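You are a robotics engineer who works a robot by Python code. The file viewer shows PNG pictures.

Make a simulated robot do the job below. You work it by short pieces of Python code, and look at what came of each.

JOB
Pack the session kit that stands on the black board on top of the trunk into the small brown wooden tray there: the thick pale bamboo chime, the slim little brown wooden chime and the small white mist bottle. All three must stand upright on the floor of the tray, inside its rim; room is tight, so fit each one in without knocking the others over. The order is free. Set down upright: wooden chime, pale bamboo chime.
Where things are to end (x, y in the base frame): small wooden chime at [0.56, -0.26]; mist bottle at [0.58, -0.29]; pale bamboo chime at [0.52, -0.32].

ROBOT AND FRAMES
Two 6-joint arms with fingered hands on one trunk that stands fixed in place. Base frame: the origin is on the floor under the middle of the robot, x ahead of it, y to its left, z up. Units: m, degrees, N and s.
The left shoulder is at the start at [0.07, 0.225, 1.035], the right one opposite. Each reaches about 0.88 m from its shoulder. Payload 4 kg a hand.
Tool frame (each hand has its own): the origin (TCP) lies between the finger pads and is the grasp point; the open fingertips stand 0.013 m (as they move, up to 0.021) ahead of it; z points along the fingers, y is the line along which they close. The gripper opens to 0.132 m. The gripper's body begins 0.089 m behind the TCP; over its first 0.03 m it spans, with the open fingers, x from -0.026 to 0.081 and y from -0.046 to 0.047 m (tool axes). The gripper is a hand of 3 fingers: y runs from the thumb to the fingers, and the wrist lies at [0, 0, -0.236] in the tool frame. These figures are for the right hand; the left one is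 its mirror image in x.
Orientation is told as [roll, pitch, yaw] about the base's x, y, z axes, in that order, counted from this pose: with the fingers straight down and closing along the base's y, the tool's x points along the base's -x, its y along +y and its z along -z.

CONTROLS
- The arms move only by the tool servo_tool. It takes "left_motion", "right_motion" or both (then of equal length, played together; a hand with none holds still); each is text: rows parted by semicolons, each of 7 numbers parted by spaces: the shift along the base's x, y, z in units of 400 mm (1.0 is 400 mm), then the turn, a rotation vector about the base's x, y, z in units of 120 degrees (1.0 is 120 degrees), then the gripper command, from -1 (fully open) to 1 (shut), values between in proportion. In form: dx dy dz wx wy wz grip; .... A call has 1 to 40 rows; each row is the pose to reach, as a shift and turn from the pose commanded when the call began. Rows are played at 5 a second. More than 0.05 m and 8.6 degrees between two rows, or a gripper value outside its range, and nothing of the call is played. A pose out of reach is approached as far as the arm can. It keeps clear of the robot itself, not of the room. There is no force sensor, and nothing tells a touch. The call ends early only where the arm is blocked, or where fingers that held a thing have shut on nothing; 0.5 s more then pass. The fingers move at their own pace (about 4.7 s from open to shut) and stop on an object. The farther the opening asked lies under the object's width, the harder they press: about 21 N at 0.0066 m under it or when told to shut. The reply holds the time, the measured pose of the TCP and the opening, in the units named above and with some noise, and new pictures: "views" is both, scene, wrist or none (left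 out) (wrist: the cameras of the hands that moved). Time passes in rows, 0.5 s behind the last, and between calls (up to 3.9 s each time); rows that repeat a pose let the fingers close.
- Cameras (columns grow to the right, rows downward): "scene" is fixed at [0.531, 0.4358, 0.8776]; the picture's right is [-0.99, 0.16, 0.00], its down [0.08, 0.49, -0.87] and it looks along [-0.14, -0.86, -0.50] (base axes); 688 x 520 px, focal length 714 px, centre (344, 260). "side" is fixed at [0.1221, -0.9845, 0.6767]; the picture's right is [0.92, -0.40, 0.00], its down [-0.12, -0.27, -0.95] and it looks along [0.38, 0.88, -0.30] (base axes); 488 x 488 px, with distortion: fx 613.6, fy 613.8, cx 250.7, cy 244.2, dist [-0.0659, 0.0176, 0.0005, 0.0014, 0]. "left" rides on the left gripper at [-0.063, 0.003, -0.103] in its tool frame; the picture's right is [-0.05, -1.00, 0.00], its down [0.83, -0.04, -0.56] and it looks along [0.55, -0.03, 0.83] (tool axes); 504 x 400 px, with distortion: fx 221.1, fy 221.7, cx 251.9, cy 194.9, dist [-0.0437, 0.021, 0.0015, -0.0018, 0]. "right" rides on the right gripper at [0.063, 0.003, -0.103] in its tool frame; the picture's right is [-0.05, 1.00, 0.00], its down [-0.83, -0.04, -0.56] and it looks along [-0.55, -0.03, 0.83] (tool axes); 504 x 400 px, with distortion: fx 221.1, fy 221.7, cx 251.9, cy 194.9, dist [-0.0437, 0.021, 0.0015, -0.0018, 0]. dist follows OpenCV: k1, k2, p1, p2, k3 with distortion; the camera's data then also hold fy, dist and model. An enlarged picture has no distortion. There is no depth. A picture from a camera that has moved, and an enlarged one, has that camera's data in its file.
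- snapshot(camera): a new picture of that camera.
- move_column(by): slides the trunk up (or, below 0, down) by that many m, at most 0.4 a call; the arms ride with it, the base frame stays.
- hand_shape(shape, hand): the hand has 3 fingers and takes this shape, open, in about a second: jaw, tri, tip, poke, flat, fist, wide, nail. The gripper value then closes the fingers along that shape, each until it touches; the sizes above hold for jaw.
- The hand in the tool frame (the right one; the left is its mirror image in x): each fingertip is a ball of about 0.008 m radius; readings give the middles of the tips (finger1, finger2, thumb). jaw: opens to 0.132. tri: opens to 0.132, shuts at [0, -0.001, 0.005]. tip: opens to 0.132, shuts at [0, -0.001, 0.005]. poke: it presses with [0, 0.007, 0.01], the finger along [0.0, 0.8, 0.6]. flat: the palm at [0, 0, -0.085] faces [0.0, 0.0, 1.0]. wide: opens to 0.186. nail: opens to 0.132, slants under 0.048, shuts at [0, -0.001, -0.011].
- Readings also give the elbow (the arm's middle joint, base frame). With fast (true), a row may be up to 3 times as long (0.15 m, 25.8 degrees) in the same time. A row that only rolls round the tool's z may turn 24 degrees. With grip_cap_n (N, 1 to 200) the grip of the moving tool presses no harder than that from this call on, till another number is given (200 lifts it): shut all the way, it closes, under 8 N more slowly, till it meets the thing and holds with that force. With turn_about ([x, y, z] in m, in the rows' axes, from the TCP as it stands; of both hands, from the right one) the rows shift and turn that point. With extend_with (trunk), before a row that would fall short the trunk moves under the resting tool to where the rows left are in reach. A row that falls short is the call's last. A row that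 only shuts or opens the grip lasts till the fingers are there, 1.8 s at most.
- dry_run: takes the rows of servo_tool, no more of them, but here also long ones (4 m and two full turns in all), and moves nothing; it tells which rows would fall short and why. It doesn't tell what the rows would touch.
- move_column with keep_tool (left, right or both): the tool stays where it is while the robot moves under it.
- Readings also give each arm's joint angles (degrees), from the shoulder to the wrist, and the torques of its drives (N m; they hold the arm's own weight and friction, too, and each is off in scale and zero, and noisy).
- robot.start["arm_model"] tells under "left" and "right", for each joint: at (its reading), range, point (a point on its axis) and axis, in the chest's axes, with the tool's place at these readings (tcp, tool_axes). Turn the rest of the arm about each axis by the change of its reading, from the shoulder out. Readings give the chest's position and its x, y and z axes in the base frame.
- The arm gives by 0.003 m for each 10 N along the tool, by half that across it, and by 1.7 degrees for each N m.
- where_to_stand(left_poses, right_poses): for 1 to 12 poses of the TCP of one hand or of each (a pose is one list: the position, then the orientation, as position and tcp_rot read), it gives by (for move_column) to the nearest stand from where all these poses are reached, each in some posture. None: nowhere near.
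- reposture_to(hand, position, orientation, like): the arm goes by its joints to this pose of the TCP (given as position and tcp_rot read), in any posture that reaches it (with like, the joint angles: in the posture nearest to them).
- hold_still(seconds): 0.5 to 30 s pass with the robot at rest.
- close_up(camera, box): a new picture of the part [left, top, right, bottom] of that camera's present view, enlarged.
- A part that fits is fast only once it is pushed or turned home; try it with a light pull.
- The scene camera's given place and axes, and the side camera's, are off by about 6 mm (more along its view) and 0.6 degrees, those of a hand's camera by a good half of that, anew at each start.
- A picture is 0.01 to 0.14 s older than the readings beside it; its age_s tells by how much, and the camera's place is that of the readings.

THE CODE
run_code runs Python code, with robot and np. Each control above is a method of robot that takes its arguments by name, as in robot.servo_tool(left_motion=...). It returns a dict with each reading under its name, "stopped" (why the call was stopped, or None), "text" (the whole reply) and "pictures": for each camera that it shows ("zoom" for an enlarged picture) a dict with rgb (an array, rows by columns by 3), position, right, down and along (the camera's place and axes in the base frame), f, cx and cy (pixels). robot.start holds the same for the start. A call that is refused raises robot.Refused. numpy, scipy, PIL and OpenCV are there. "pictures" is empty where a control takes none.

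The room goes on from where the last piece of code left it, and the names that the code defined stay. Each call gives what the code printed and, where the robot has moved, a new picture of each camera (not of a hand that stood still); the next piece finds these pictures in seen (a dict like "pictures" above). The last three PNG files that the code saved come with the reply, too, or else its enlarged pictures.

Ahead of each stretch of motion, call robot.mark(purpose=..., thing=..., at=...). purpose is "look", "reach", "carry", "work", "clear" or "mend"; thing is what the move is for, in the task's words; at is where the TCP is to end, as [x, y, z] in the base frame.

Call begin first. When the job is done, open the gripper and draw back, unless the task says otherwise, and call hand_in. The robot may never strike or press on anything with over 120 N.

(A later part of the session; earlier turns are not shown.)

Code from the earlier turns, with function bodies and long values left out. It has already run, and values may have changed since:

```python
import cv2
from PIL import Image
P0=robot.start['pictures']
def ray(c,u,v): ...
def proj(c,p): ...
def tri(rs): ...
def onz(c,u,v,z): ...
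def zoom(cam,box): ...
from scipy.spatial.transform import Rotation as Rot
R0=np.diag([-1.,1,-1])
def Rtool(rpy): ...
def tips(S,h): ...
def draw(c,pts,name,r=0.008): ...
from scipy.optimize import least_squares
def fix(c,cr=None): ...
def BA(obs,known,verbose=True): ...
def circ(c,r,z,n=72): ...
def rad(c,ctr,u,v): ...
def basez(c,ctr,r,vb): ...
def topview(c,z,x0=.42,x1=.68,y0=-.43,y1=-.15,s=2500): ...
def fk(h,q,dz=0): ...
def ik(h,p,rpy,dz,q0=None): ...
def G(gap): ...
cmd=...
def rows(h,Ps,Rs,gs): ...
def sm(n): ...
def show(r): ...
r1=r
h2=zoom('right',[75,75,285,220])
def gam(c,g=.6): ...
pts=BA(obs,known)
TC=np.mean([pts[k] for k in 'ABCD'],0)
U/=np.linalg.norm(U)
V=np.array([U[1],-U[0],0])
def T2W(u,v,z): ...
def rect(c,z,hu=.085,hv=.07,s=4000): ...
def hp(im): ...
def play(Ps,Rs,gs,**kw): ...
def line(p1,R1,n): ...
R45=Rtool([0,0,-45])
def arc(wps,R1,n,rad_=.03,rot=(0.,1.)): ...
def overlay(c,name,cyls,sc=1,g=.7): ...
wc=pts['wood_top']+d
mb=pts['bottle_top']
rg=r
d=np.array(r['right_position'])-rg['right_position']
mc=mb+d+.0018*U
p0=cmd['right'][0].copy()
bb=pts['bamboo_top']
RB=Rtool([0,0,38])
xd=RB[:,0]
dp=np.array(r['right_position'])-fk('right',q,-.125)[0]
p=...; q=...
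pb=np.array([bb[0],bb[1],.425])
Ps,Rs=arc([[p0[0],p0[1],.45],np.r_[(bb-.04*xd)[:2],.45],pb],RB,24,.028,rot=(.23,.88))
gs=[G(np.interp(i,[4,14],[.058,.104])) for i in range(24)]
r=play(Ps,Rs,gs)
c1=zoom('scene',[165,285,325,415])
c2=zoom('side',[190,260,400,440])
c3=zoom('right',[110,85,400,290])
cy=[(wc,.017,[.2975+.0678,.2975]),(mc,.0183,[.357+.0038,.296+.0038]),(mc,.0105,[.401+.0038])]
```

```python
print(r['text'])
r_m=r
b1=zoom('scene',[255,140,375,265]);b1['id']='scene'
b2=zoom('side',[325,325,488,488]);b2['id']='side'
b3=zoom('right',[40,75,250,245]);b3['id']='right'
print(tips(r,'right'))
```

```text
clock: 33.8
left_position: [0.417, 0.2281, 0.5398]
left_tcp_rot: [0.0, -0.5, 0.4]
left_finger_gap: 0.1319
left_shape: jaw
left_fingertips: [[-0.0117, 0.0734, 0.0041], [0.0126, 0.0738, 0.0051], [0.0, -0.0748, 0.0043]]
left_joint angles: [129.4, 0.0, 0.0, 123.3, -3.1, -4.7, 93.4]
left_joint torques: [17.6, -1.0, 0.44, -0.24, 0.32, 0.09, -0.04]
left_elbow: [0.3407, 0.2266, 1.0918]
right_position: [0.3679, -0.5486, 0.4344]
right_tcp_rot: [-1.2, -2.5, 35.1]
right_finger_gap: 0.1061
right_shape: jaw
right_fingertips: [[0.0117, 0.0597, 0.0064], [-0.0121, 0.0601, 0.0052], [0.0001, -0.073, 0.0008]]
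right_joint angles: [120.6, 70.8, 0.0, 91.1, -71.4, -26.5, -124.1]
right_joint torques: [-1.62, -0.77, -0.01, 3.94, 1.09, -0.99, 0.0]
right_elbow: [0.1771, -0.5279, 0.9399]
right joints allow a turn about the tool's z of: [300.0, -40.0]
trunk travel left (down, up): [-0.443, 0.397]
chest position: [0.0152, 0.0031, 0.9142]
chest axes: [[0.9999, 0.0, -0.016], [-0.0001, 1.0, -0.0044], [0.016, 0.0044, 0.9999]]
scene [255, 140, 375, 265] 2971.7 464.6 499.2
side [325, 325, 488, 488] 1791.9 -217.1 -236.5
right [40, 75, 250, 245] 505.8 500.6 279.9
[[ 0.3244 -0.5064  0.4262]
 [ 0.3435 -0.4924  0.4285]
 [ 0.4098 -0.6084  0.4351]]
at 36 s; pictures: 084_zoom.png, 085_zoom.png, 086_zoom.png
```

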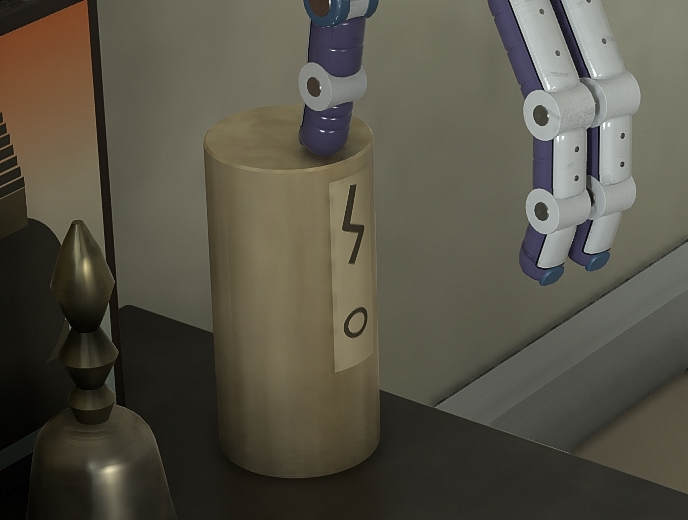

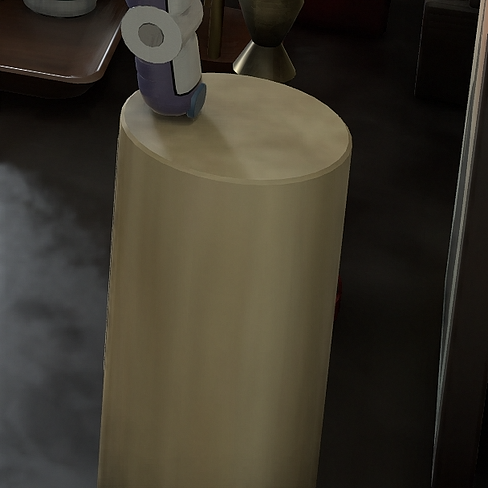

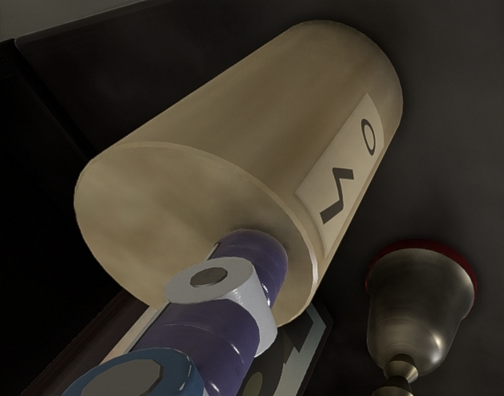

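```python
print(tri([ray(fix(b1),289,138),ray(fix(b2),236,127)]))
rim=[(b3,75,200),(b3,90,160),(b3,145,142),(b3,215,158),(b3,280,195),(b3,317,255),(b3,310,302),(b3,280,326),(b3,100,263),(b3,140,300)]
def fitc(rim,z):
    Pp=np.array([onz(fix(c),u,v,z)[:2] for c,u,v in rim])
    s=least_squares(lambda x:np.linalg.norm(Pp-x[:2],axis=1)-x[2],[*Pp.mean(0),.03]);return s.x,s.fun
print(fitc(rim,.424))
print(fitc([(b3,285,32),(b3,318,20),(b3,360,33),(b3,392,65),(b3,403,105)],.2937))
print(fitc([(b1,220,448),(b1,250,470),(b1,298,478),(b1,345,468),(b1,378,446)],.2937))
sc=fix(P0['scene'])
for k,(u,v) in {'frame near bottom':(218,268),'board corner':(428,270)}.items(): 
    p=onz(sc,u,v,.2937);print(k,p,(p-TC)@U,(p-TC)@V)
rr1=dict(r1['pictures'].get('right',{}))
rr1=robot.snapshot(camera='right')['pictures']['right'];rr1['id']='right'
for k,(c,u,v) in {'frame bottom left':(h2,296,370),'frame bottom right':(h2,420,365)}.items():
    p=onz(fix(c),u,v,.2937);print(k,p,(p-TC)@U,(p-TC)@V)
bn=tri([ray(fix(b1),289,138),ray(fix(b2),236,127)])[0];print('uv',(bn-TC)@U,(bn-TC)@V)
bell=np.array([.513,-.527,.44]);print('bell',(bell-TC)@U,(bell-TC)@V)
q=np.array(r['right_joint angles'])
for z in (.455,.42,.392):
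    for yw in (35,0): print(z,yw,ik('right',np.r_[bn[:2],z]-[.004,0,0],[0,0,yw],-.125,q)[0].round(0))
sd=robot.snapshot(camera='side')['pictures']['side'];sd['id']='side'
sn=zoom('scene',[100,0,420,300]);sn['id']='scene'
for nme,c in (('s1',sd),('s2',sn),('s3',rr1)): Image.fromarray(cv2.resize(gam(c,.5),None,fx=1.6,fy=1.6,interpolation=cv2.INTER_CUBIC)).save(nme+'.png')
```

```text
(array([ 0.431 , -0.6162,  0.4245]), [np.float64(4.2075270463811516e-05), np.float64(4.2075270463860075e-05)])
(array([ 0.4358, -0.6158,  0.0333]), array([-0.0002,  0.0003, -0.0001, -0.0007,  0.0007,  0.0003, -0.0003,
       -0.0003, -0.    ,  0.0003]))
(array([ 0.435 , -0.6156,  0.0332]), array([-0.0001,  0.0002, -0.0002,  0.0001, -0.    ]))
(array([ 0.4316, -0.6156,  0.0328]), array([ 0.    , -0.0003,  0.0007, -0.0006,  0.0002]))
frame near bottom [ 0.576  -0.5639  0.2937] -0.16150970522588826 0.20955599008400116
board corner [ 0.2473 -0.5012  0.2937] -0.3494575801034377 -0.06741500894802743
frame bottom left [ 0.501  -0.6445  0.2937] -0.2715354042253892 0.21337639651760557
frame bottom right [ 0.5799 -0.5648  0.2937] -0.15935842418757232 0.212905541358786
uv -0.3009845525913801 0.14380940748346435
bell -0.1799134420007352 0.13883756271175277
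0.455 35 [ 105.   54.   -0.   65.  -21.  -36. -161.]
0.455 0 [ 105.   54.    0.   65.  -21.  -36. -126.]
0.42 35 [  95.   50.    0.   59.   -7.  -35. -169.]
0.42 0 [  95.   50.   -0.   59.   -7.  -35. -134.]
0.392 35 [  87.   47.   -0.   53.    3.  -35. -174.]
0.392 0 [  87.   47.   -0.   53.    3.  -35. -139.]
scene [100, 0, 420, 300] 1238.2 489.6 450.7
at 38 s; pictures: s1.png, s2.png, s3.png
```

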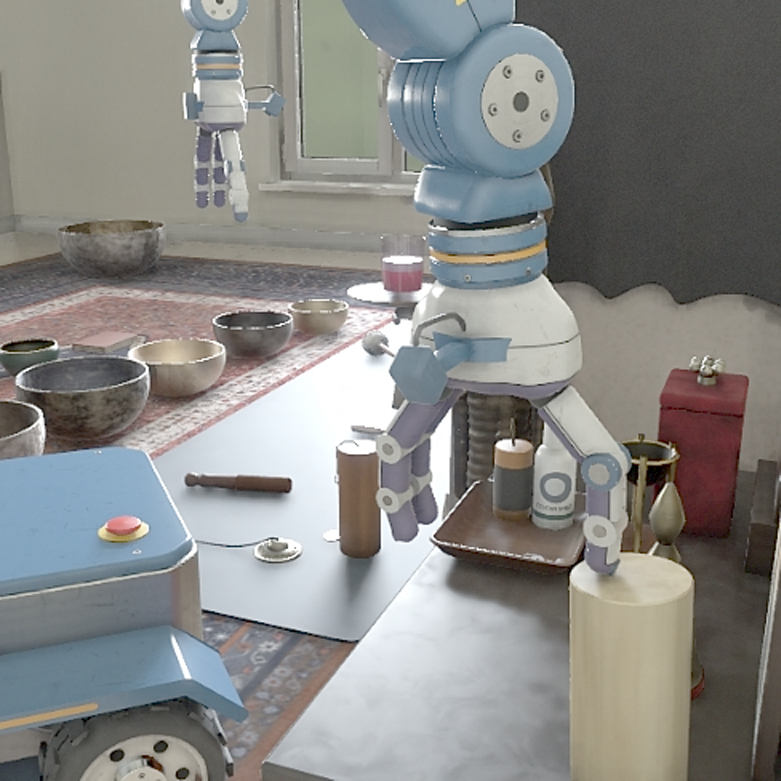

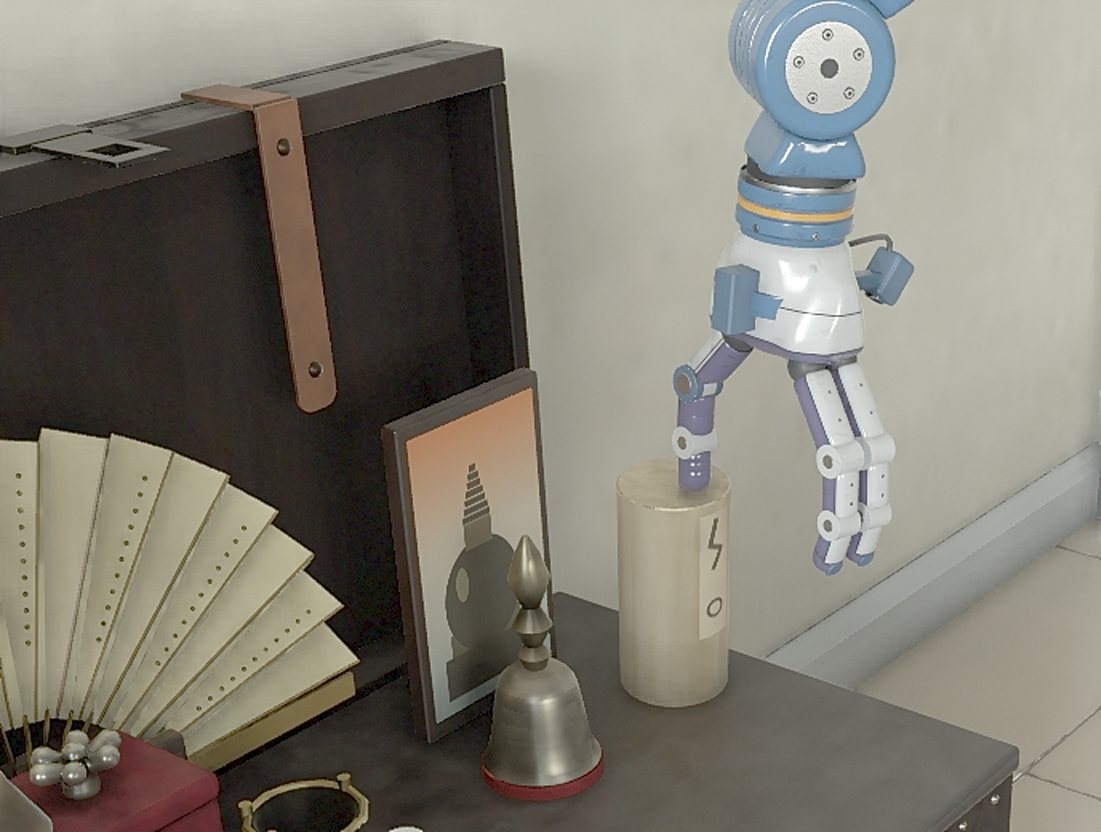

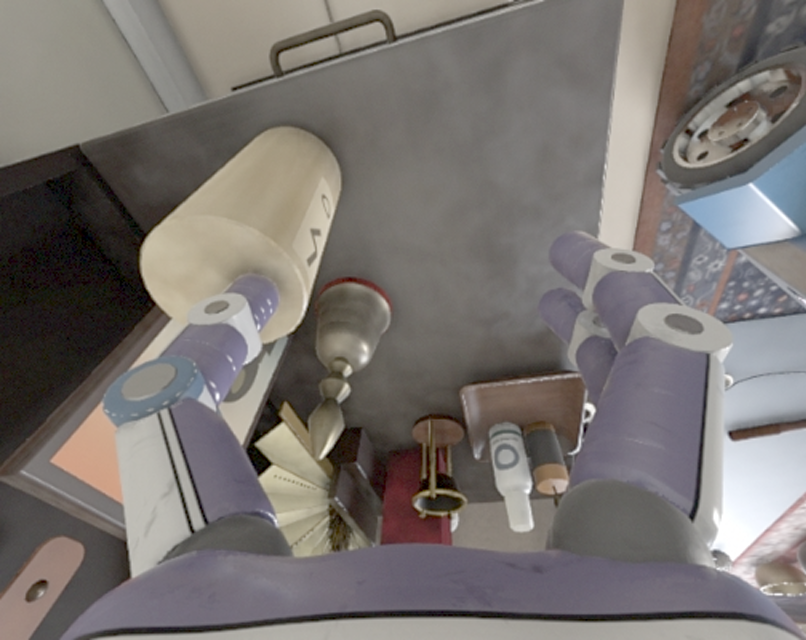

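```python
def onu(c,u,v,uu):
    o,d=ray(fix(c),u,v);t=(uu-(o-TC)@U)/(d@U);p=o+t*d;return p,(p-TC)@V
print('lid',onu(sn,503/1.6,82/1.6,-.35),onu(sn,527/1.6,365/1.6,-.35))
lidv=min(onu(sn,503/1.6,82/1.6,-.35)[1],onu(sn,527/1.6,365/1.6,-.35)[1]);assert lidv>.23
bb=np.array([.4313,-.616,.4245]);RZ=Rtool([0,0,0])
pc,Rc=cmd['right'];pm=np.array(r_m['right_position'])
pu=pc+.8*(pm-pc);pu[2]=.437;Ru=Rtool([-1.,-2.,35.6])
cmd['right']=[pu,Ru]
Ps,Rs=arc([[pu[0],pu[1],.46],[bb[0]-.001,bb[1]+.001,.455]],RZ,12,.018,rot=(.15,1.))
cmd['right']=[pc,Rc]
Ps=[pu]+Ps;Rs=[Ru]+Rs
gs=[G(.122)]*4+[G(.104)]*(len(Ps)-4)
d=robot.dry_run(right_motion=rows('right',Ps,Rs,gs));print(d['text']);assert 'every row' in d['text']
robot.mark(purpose='mend',thing='pale bamboo chime',at=[float(bb[0]),float(bb[1]),.455])
r=play(Ps,Rs,gs)
c1=zoom('scene',[220,110,390,290]);c1['id']='scene'
c2=zoom('side',[290,290,488,488]);c2['id']='side'
c3=zoom('right',[110,85,400,290]);c3['id']='right'
for nme,c,s_ in (('c1',c1,1),('c2',c2,1.5),('c3',c3,2)): overlay(c,nme+'.png',[(bb,.0325,[.4245,.2937])],s_)
```

```text
lid (array([ 0.5039, -0.7583,  0.6201]), np.float64(0.29578367418753293)) (array([ 0.5024, -0.7567,  0.4479]), np.float64(0.2936514289092627))
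every row is in reach
right fingertips at the last pose, as now bent (base frame): [[0.446, -0.538, 0.456], [0.47, -0.54, 0.46], [0.452, -0.659, 0.463]]
stopped None
  clock 43.3
  right_position [0.4553, -0.5975, 0.4644]
  right_tcp_rot [-1.4, -4.6, -2.9]
  right_finger_gap 0.1054
  right_fingertips [[0.0117, 0.0597, 0.0064], [-0.012, 0.0601, 0.0065], [0.0003, -0.0613, 0.0044]]
  right_joint angles [112.6, 56.0, 0.0, 73.6, -32.7, -28.6, -112.9]
  right_joint torques [10.13, -5.52, -0.14, -3.43, 0.0, 0.04, -0.01]
  chest position [0.0168, 0.0004, 0.9152]
scene [220, 110, 390, 290] 2063.7 456.7 433.3
side [290, 290, 488, 488] 1480.5 -94.6 -110.6
right [110, 85, 400, 290] 375.8 245.3 211.3
at 43 s; pictures: scene, right, side, c1.png, c2.png, c3.png
```

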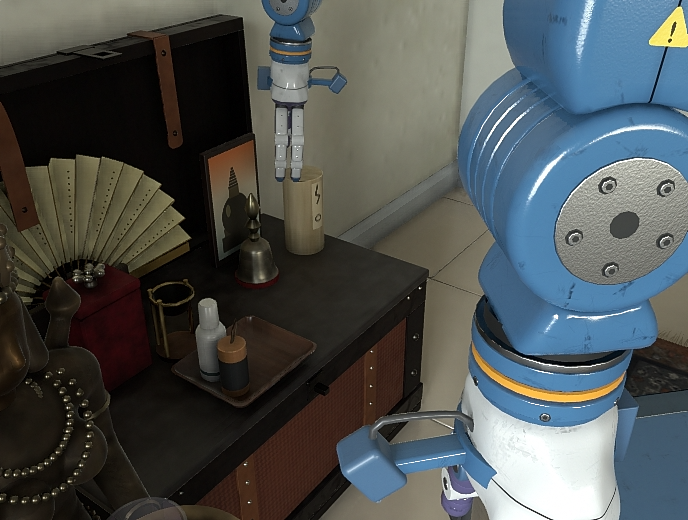

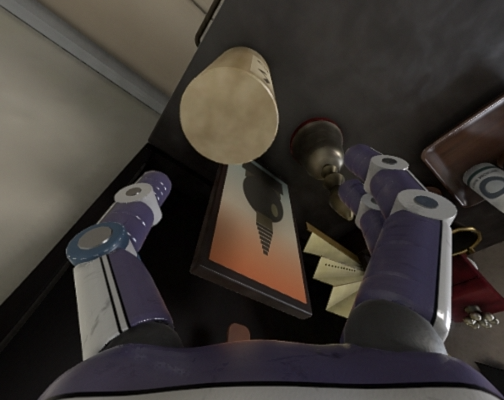

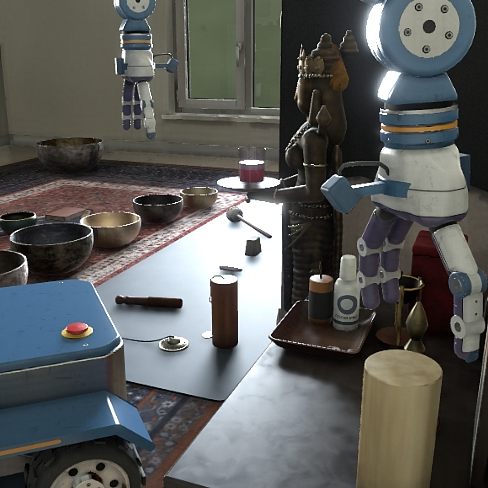

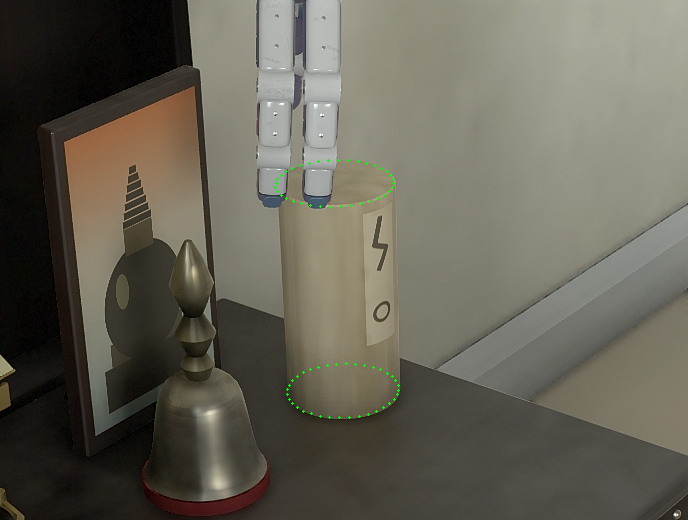

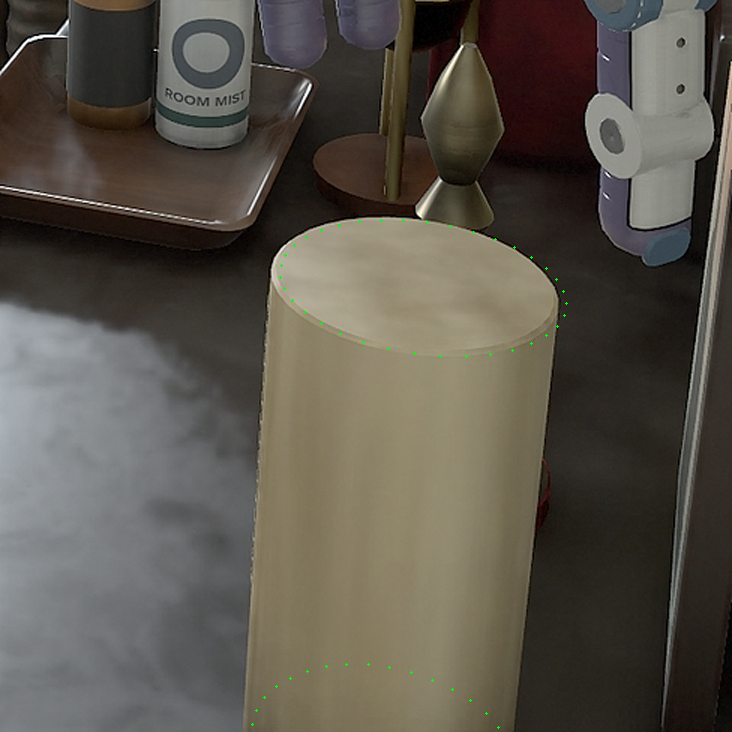

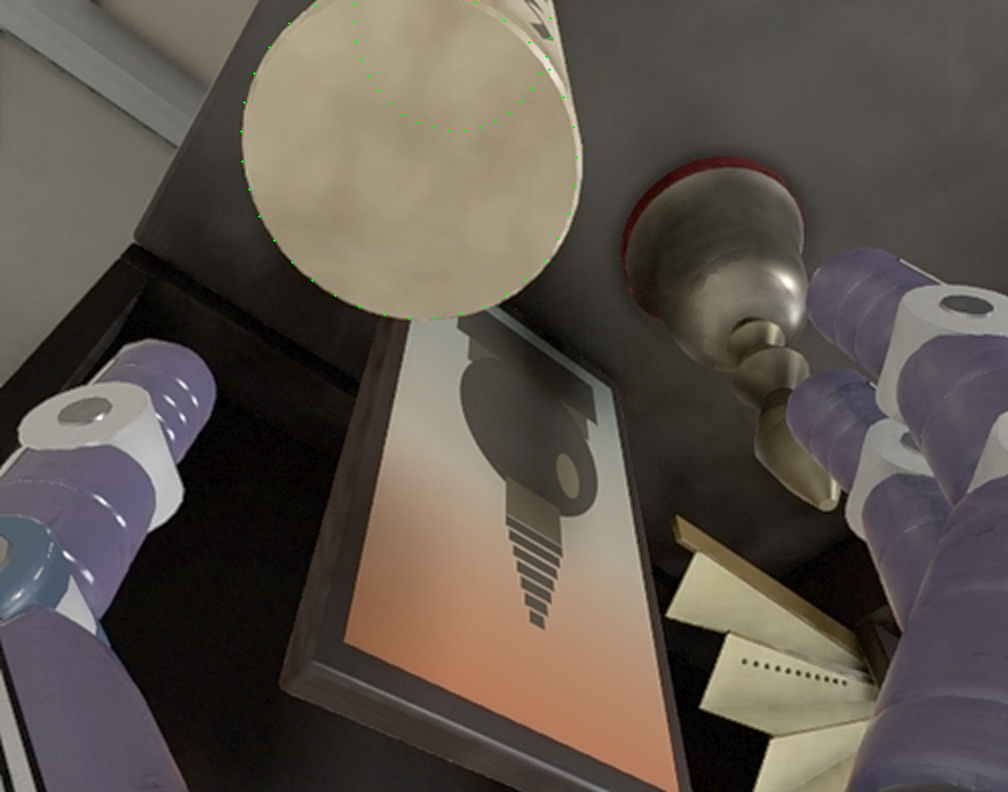

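```python
KEY='right fingertips at the last pose, as now bent (base frame)'
d=robot.dry_run(right_motion='0 0 0 0 0 0 %.4f'%G(.104));print(d[KEY]);print(tips(r,'right'))
cmd['right']=[np.array(r['right_position'])+(np.array(d[KEY])-tips(r,'right')).mean(0),Rtool(r['right_tcp_rot'])]
print(cmd['right'][0])
pg=np.array([.4305,-.6155,.392])
Ps,Rs=arc([[pg[0],pg[1],.452],pg],RZ,10,.016,rot=(0,.45))
print(np.array(Ps))
gs=[G(g) for g in (.104,)*6+(.098,.092,.086,.08)]
d=robot.dry_run(right_motion=rows('right',Ps,Rs,gs));print(d['text'])
```

```text
[[0.446, -0.538, 0.456], [0.47, -0.539, 0.459], [0.452, -0.659, 0.463]]
[[ 0.4473 -0.5375  0.4556]
 [ 0.4709 -0.5383  0.4574]
 [ 0.4521 -0.6588  0.4615]]
[ 0.4545 -0.598   0.4656]
[[ 0.4527 -0.5993  0.4645]
 [ 0.4477 -0.603   0.4617]
 [ 0.4404 -0.6083  0.4574]
 [ 0.4333 -0.6135  0.4493]
 [ 0.4305 -0.6155  0.4367]
 [ 0.4305 -0.6155  0.4234]
 [ 0.4305 -0.6155  0.4113]
 [ 0.4305 -0.6155  0.4013]
 [ 0.4305 -0.6155  0.3945]
 [ 0.4305 -0.6155  0.392 ]]
every row is in reach
right fingertips at the last pose, as now bent (base frame): [[0.419, -0.555, 0.385], [0.443, -0.555, 0.385], [0.431, -0.676, 0.388]]
at 43 s; pictures: scene, side
```

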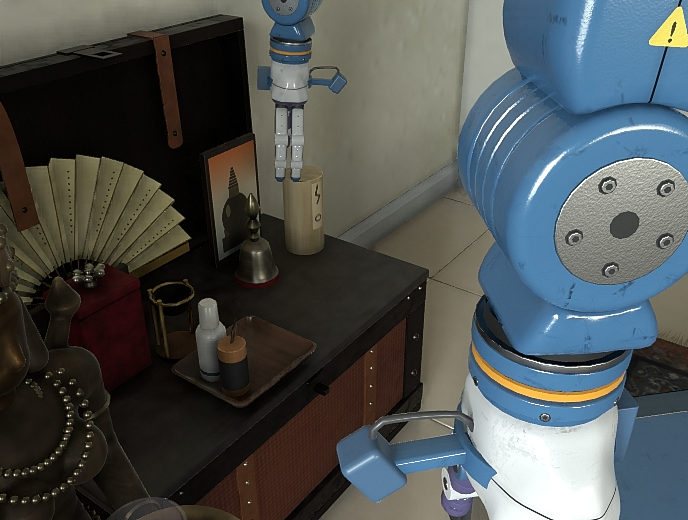

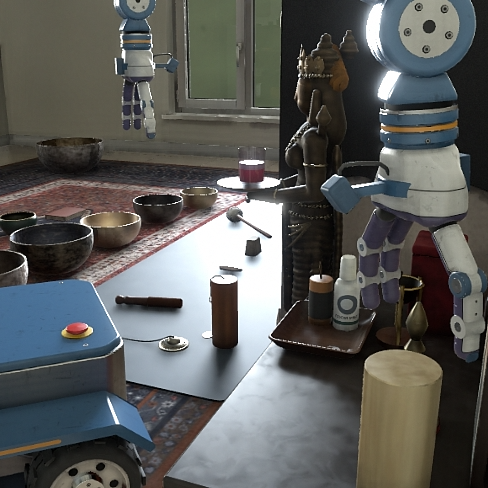

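```python
robot.mark(purpose='reach',thing='pale bamboo chime',at=[float(a) for a in pg])
r=play(Ps,Rs,gs)
c1=zoom('scene',[220,110,390,290]);c1['id']='scene'
c3=zoom('right',[110,85,400,320]);c3['id']='right'
for nme,c,s_ in (('c1',c1,1),('c3',c3,2)): overlay(c,nme+'.png',[(bb,.0325,[.4245,.2937])],s_)
```

```text
stopped None
  clock 46.4
  right_position [0.4324, -0.6142, 0.3909]
  right_tcp_rot [0.0, -0.4, 0.2]
  right_finger_gap 0.0791
  right_fingertips [[0.012, 0.047, 0.005], [-0.0123, 0.0462, 0.0046], [-0.0004, -0.0487, 0.0038]]
  right_joint angles [89.9, 48.1, 0.0, 56.6, 1.9, -32.3, -140.0]
  right_joint torques [11.4, 0.83, -0.02, -3.79, 0.0, 0.03, 0.04]
  chest position [0.0169, 0.0004, 0.9152]
scene [220, 110, 390, 290] 2063.7 456.7 433.3
right [110, 85, 400, 320] 364.4 245.4 185.5
at 46 s; pictures: scene, right, side, c1.png, c3.png
```

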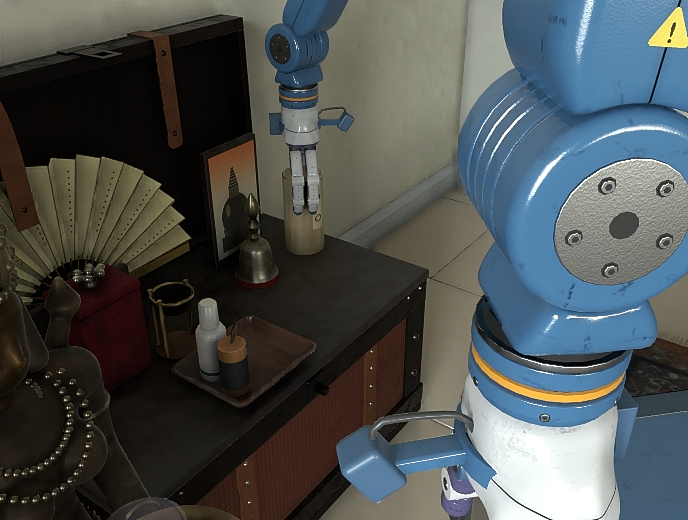

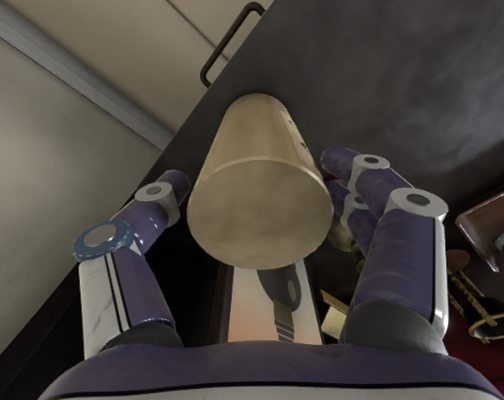

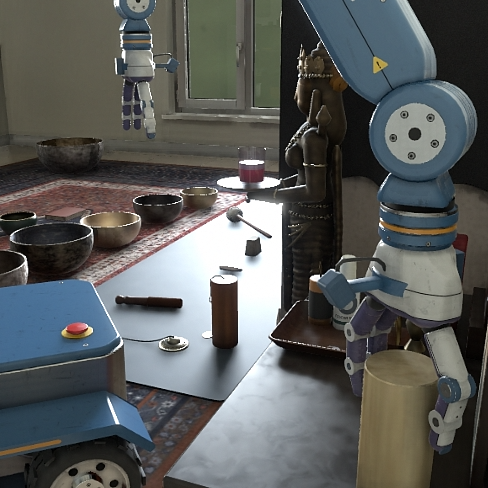

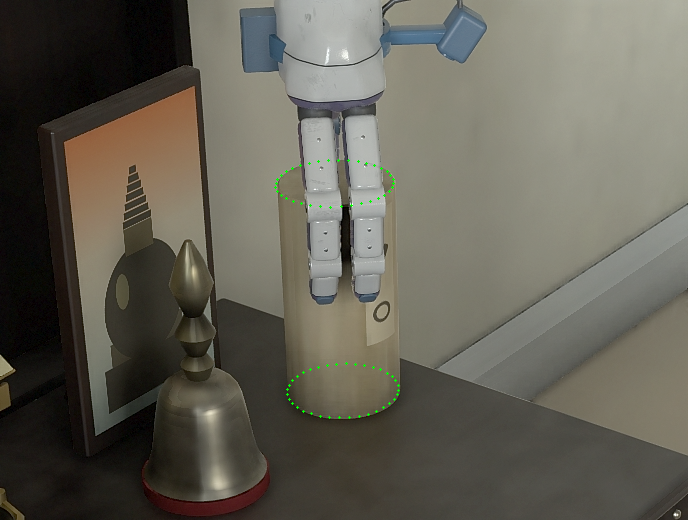

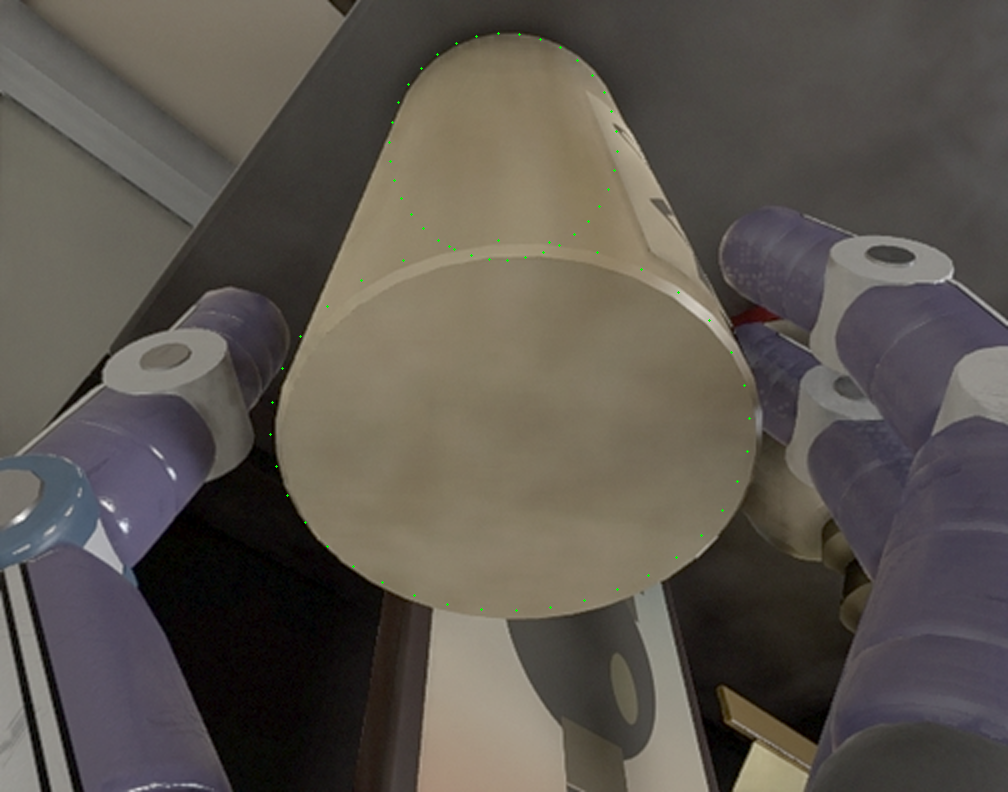

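```python
p0=cmd['right'][0].copy()
r=play([p0],[RZ],[1],grip_cap_n=14);rg=r
c1=zoom('scene',[220,110,390,290]);c1['id']='scene'
c2=zoom('scene',[165,285,325,415]);c2['id']='scene'
c3=zoom('right',[110,85,400,320]);c3['id']='right'
gb=T2W(-.022,-.001,.2975)
for nme,c,s_ in (('c1',c1,1),('c2',c2,1),('c3',c3,2)): overlay(c,nme+'.png',cy+[(bb,.0325,[.4245,.2937]),(gb,.0325,[.2975])],s_)
RB=Rtool([0,0,33])
pt=T2W(-.024,-.001,.422)
Ps,Rs=arc([[p0[0],p0[1],.436],T2W(-.225,.042,.442),[pt[0],pt[1],.442],pt],RB,22,.035,rot=(.3,.85))
print(np.array([[(p-TC)@U,(p-TC)@V,p[2],np.linalg.norm((p-bell)[:2])] for p in Ps]))
print(robot.dry_run(right_motion=rows('right',Ps,Rs,[1]*len(Ps)))['text'],pt)
```

```text
stopped None
  clock 48.1
  right_position [0.4324, -0.6141, 0.3907]
  right_tcp_rot [0.0, -0.4, 0.2]
  right_finger_gap 0.0552
  right_fingertips [[0.0115, 0.0369, 0.005], [-0.0116, 0.0346, 0.0057], [0.0, -0.0366, 0.0044]]
  right_joint angles [89.9, 48.1, 0.0, 56.6, 2.0, -32.3, -140.0]
  right_joint torques [10.86, 0.27, -0.06, -4.31, 0.03, 0.06, -0.02]
  chest position [0.0169, 0.0003, 0.9152]
scene [220, 110, 390, 290] 2063.7 456.7 433.3
scene [165, 285, 325, 415] 2857.4 740.0 -100.0
right [110, 85, 400, 320] 364.4 245.4 185.5
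[[-0.3008  0.143   0.3942  0.121 ]
 [-0.3008  0.143   0.4007  0.121 ]
 [-0.3003  0.1423  0.4108  0.1205]
 [-0.2975  0.1386  0.4234  0.1176]
 [-0.2901  0.1287  0.434   0.1107]
 [-0.279   0.1139  0.4377  0.1022]
 [-0.2663  0.097   0.4387  0.096 ]
 [-0.2527  0.0788  0.4398  0.0943]
 [-0.2376  0.0602  0.4409  0.0975]
 [-0.218   0.045   0.4417  0.1013]
 [-0.1946  0.0356  0.442   0.1043]
 [-0.1699  0.0302  0.442   0.1091]
 [-0.1456  0.025   0.442   0.1189]
 [-0.1221  0.02    0.442   0.1322]
 [-0.0998  0.0152  0.442   0.1473]
 [-0.0792  0.0108  0.442   0.1629]
 [-0.0606  0.0068  0.442   0.178 ]
 [-0.0445  0.0034  0.4412  0.1915]
 [-0.0318  0.0007  0.4376  0.2026]
 [-0.0248 -0.0008  0.4306  0.2087]
 [-0.024  -0.001   0.4242  0.2094]
 [-0.024  -0.001   0.422   0.2094]]
every row is in reach
right fingertips at the last pose, as now bent (base frame): [[0.494, -0.293, 0.416], [0.515, -0.282, 0.417], [0.544, -0.348, 0.418]] [ 0.5242 -0.3179  0.422 ]
at 48 s; pictures: scene, right, side, c1.png, c2.png, c3.png
```

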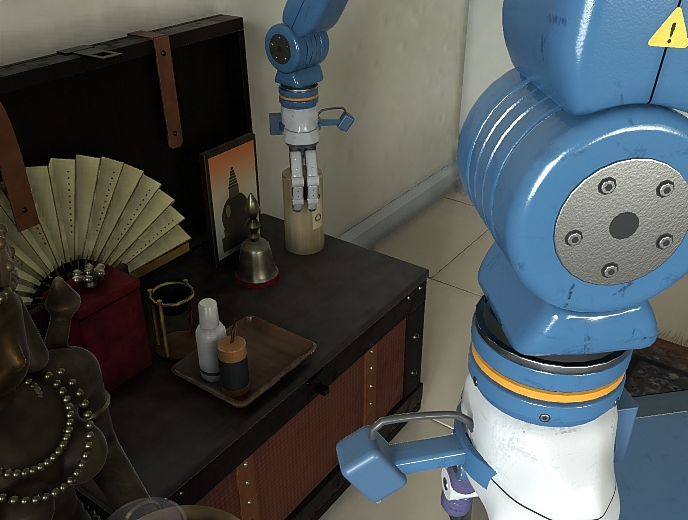

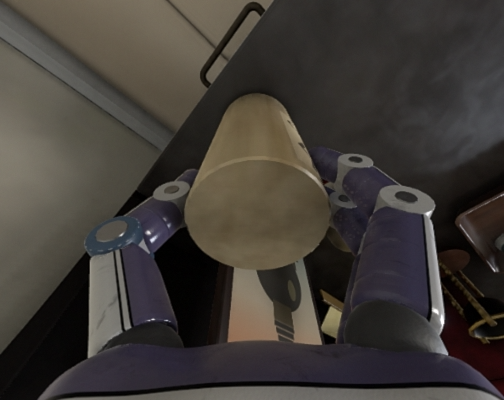

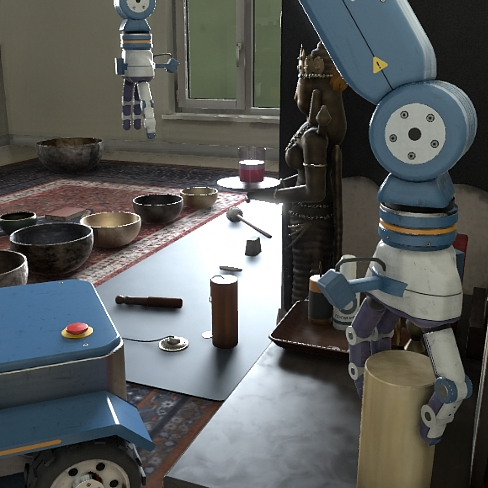

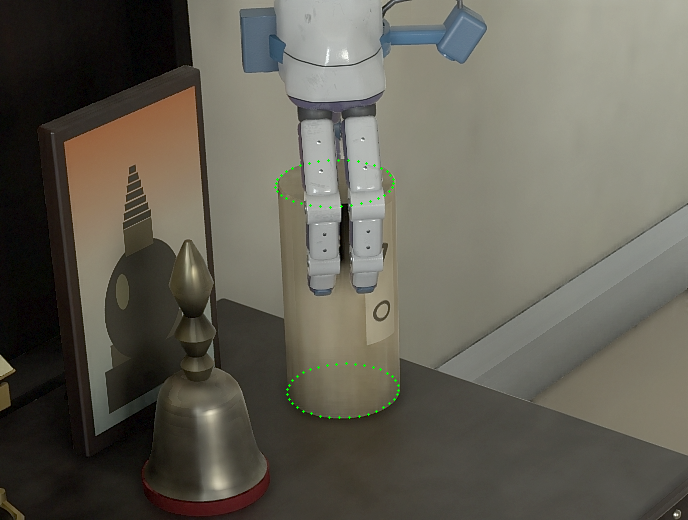

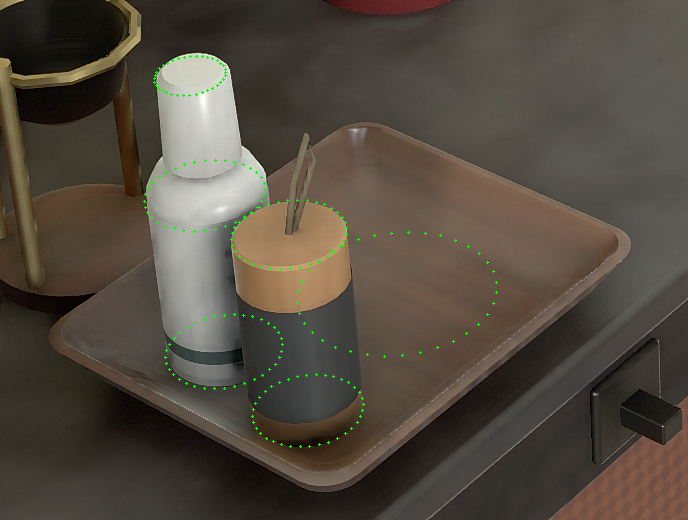

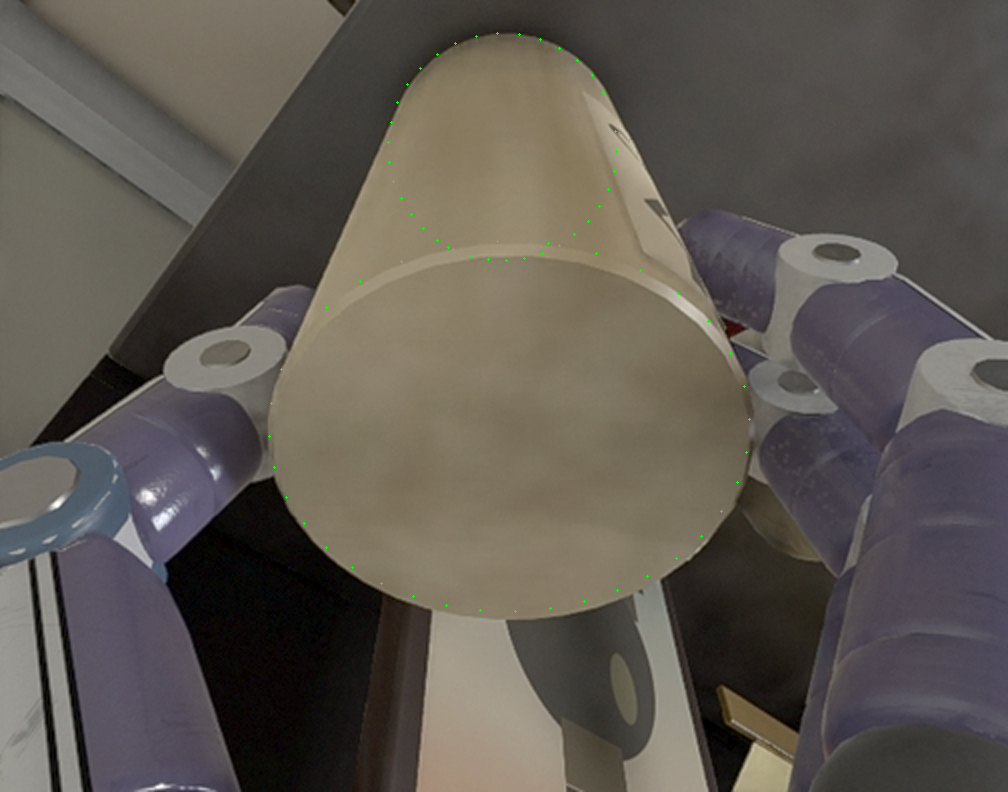

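```python
robot.mark(purpose='carry',thing='pale bamboo chime',at=[float(gb[0]),float(gb[1]),.395])
r=play(Ps,Rs,[1]*len(Ps))
c1=zoom('scene',[165,255,325,415]);c1['id']='scene'
c2=zoom('side',[255,225,395,365]);c2['id']='side'
c3=zoom('right',[110,65,400,320]);c3['id']='right'
Rd=Rtool(r['right_tcp_rot'])@Rtool(rg['right_tcp_rot']).T
bt=np.array(r['right_position'])+Rd@(bb-rg['right_position']);bbot=np.array(r['right_position'])+Rd@(np.r_[bb[:2],.2937]-rg['right_position'])
print(bt,bbot,(bbot-TC)@U,(bbot-TC)@V)
for nme,c,s_ in (('c1',c1,1.4),('c2',c2,1.6),('c3',c3,2)): overlay(c,nme+'.png',(cy if c is c1 else [])+[(bt,.0325,[bt[2]]),(bbot,.0325,[bbot[2]])],s_)
```

```text
stopped None
  clock 52.8
  right_position [0.5235, -0.317, 0.4214]
  right_tcp_rot [-0.1, -0.2, 33.0]
  right_finger_gap 0.0552
  right_fingertips [[0.0123, 0.0357, 0.0057], [-0.0116, 0.0346, 0.0057], [0.0, -0.0366, 0.0044]]
  right_joint angles [103.6, 13.9, 0.0, 84.8, -9.6, -17.4, -127.5]
  right_joint torques [16.32, -0.94, -0.19, -2.57, 0.06, 0.12, -0.01]
  chest position [0.0172, 0.0002, 0.9152]
scene [165, 255, 325, 415] 2321.6 665.8 16.2
side [255, 225, 395, 365] 2128.7 -15.0 66.8
right [110, 65, 400, 320] 335.5 246.0 202.2
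[ 0.5237 -0.3191  0.4552] [ 0.5234 -0.3195  0.3244] -0.02574069261382652 -0.0004011400234439465
at 53 s; pictures: scene, right, side, c1.png, c2.png, c3.png
```

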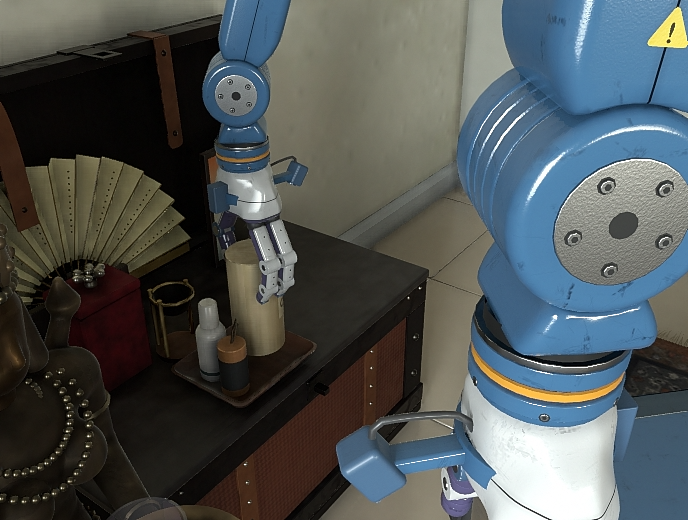

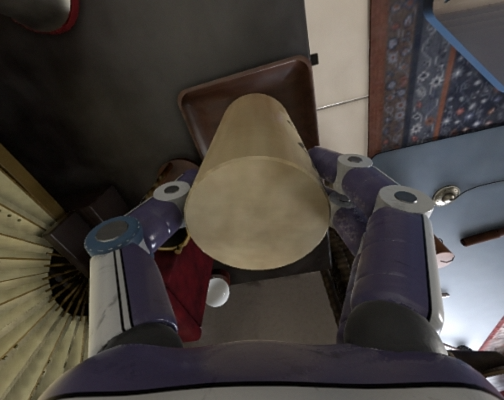

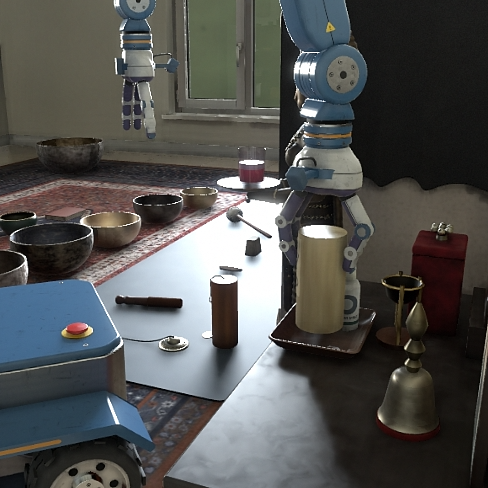

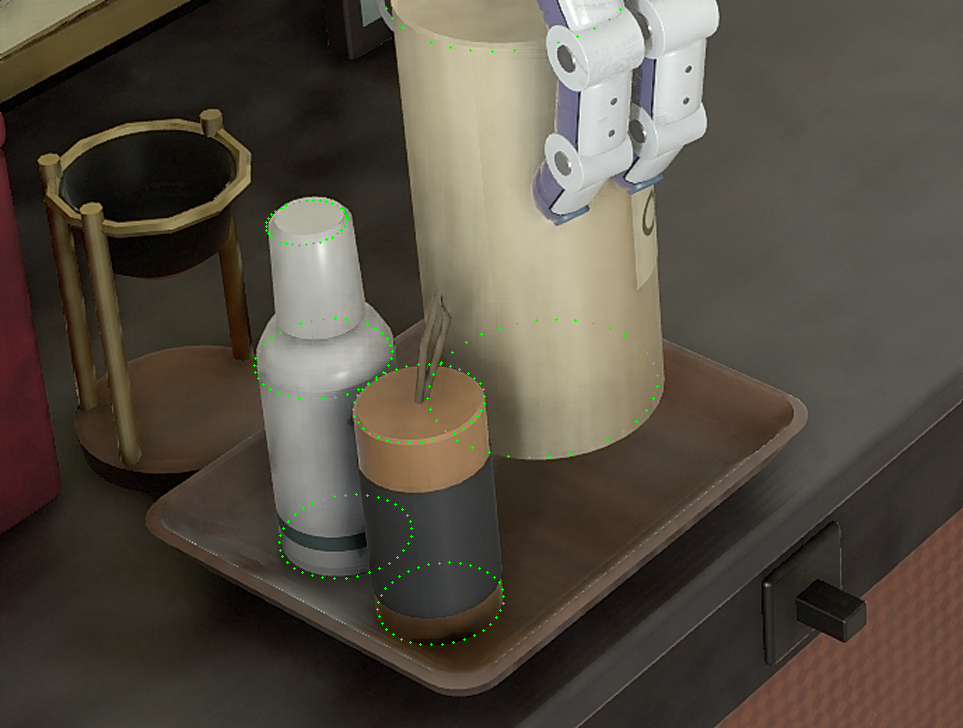

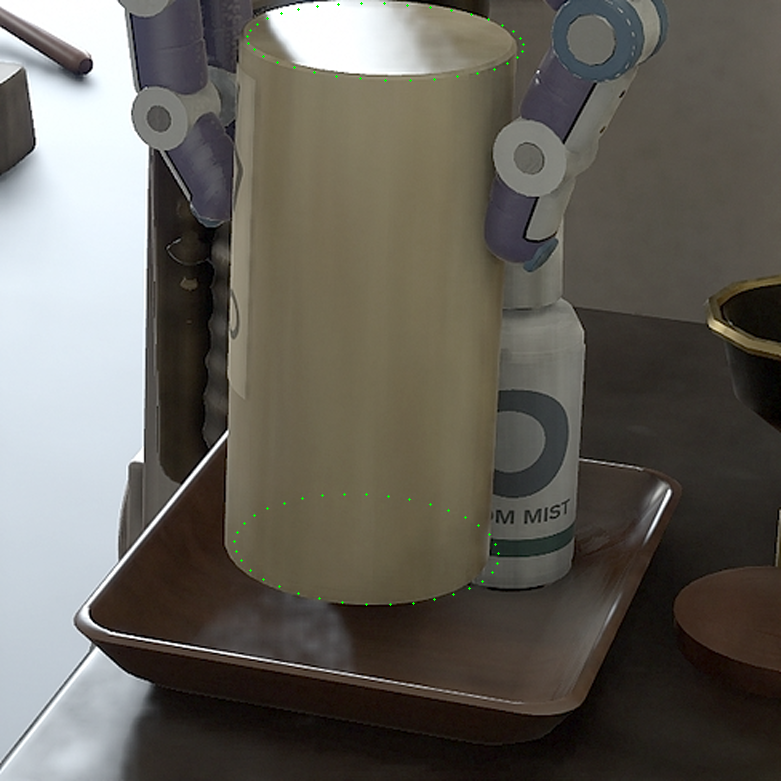

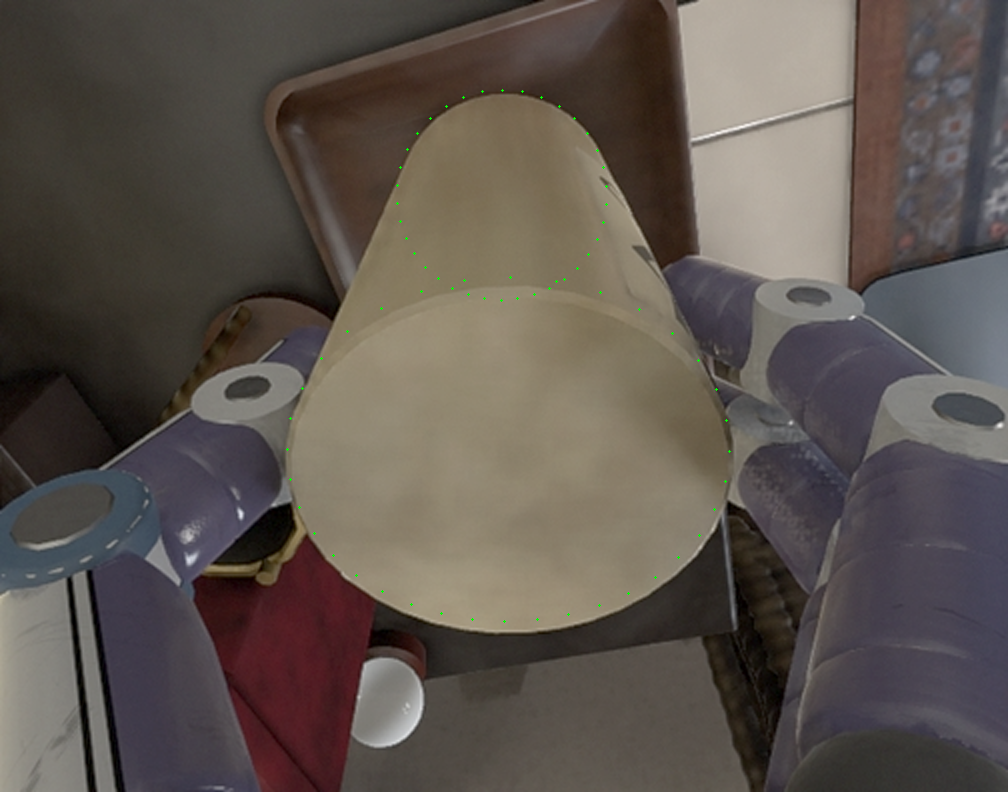

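```python
p=cmd['right'][0]+.003*U+np.array([0,0,-.0278])
Ps,Rs=line(p,RB,6)
d=robot.dry_run(right_motion=rows('right',Ps,Rs,[1]*6));dd=(np.array(d[KEY])-tips(r,'right')).mean(0);print(dd)
assert np.linalg.norm(dd-(p-cmd['right'][0]))<.004
r=play(Ps,Rs,[1]*6)
c1=zoom('scene',[165,255,325,415]);c1['id']='scene'
c2=zoom('side',[255,225,395,365]);c2['id']='side'
Rd=Rtool(r['right_tcp_rot'])@Rtool(rg['right_tcp_rot']).T
bt=np.array(r['right_position'])+Rd@(bb-rg['right_position']);bbot=np.array(r['right_position'])+Rd@(np.r_[bb[:2],.2937]-rg['right_position'])
print(bt,bbot,(bbot-TC)@U,(bbot-TC)@V)
for nme,c,s_ in (('c1',c1,1.4),('c2',c2,1.6)): overlay(c,nme+'.png',(cy if c is c1 else [])+[(bt,.0325,[.4283]),(bbot,.0325,[.2975])],s_)
```

```text
[ 0.0028  0.0017 -0.0268]
stopped None
  clock 54.4
  right_position [0.5264, -0.3156, 0.3949]
  right_tcp_rot [-0.2, -0.5, 33.0]
  right_finger_gap 0.0545
  right_fingertips [[0.0123, 0.0357, 0.0057], [-0.0116, 0.0346, 0.0057], [0.0, -0.0366, 0.0044]]
  right_joint angles [98.7, 12.9, 0.0, 80.1, -5.2, -16.9, -130.9]
  right_joint torques [14.53, 0.56, -0.06, -3.12, 0.01, 0.34, -0.02]
  chest position [0.0168, 0.0005, 0.9153]
scene [165, 255, 325, 415] 2321.6 665.8 16.2
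side [255, 225, 395, 365] 2128.7 -15.0 66.8
[ 0.5264 -0.3177  0.4287] [ 0.5268 -0.318   0.2979] -0.02223953520747275 0.0009331589050104541
at 54 s; pictures: scene, right, side, c1.png, c2.png
```

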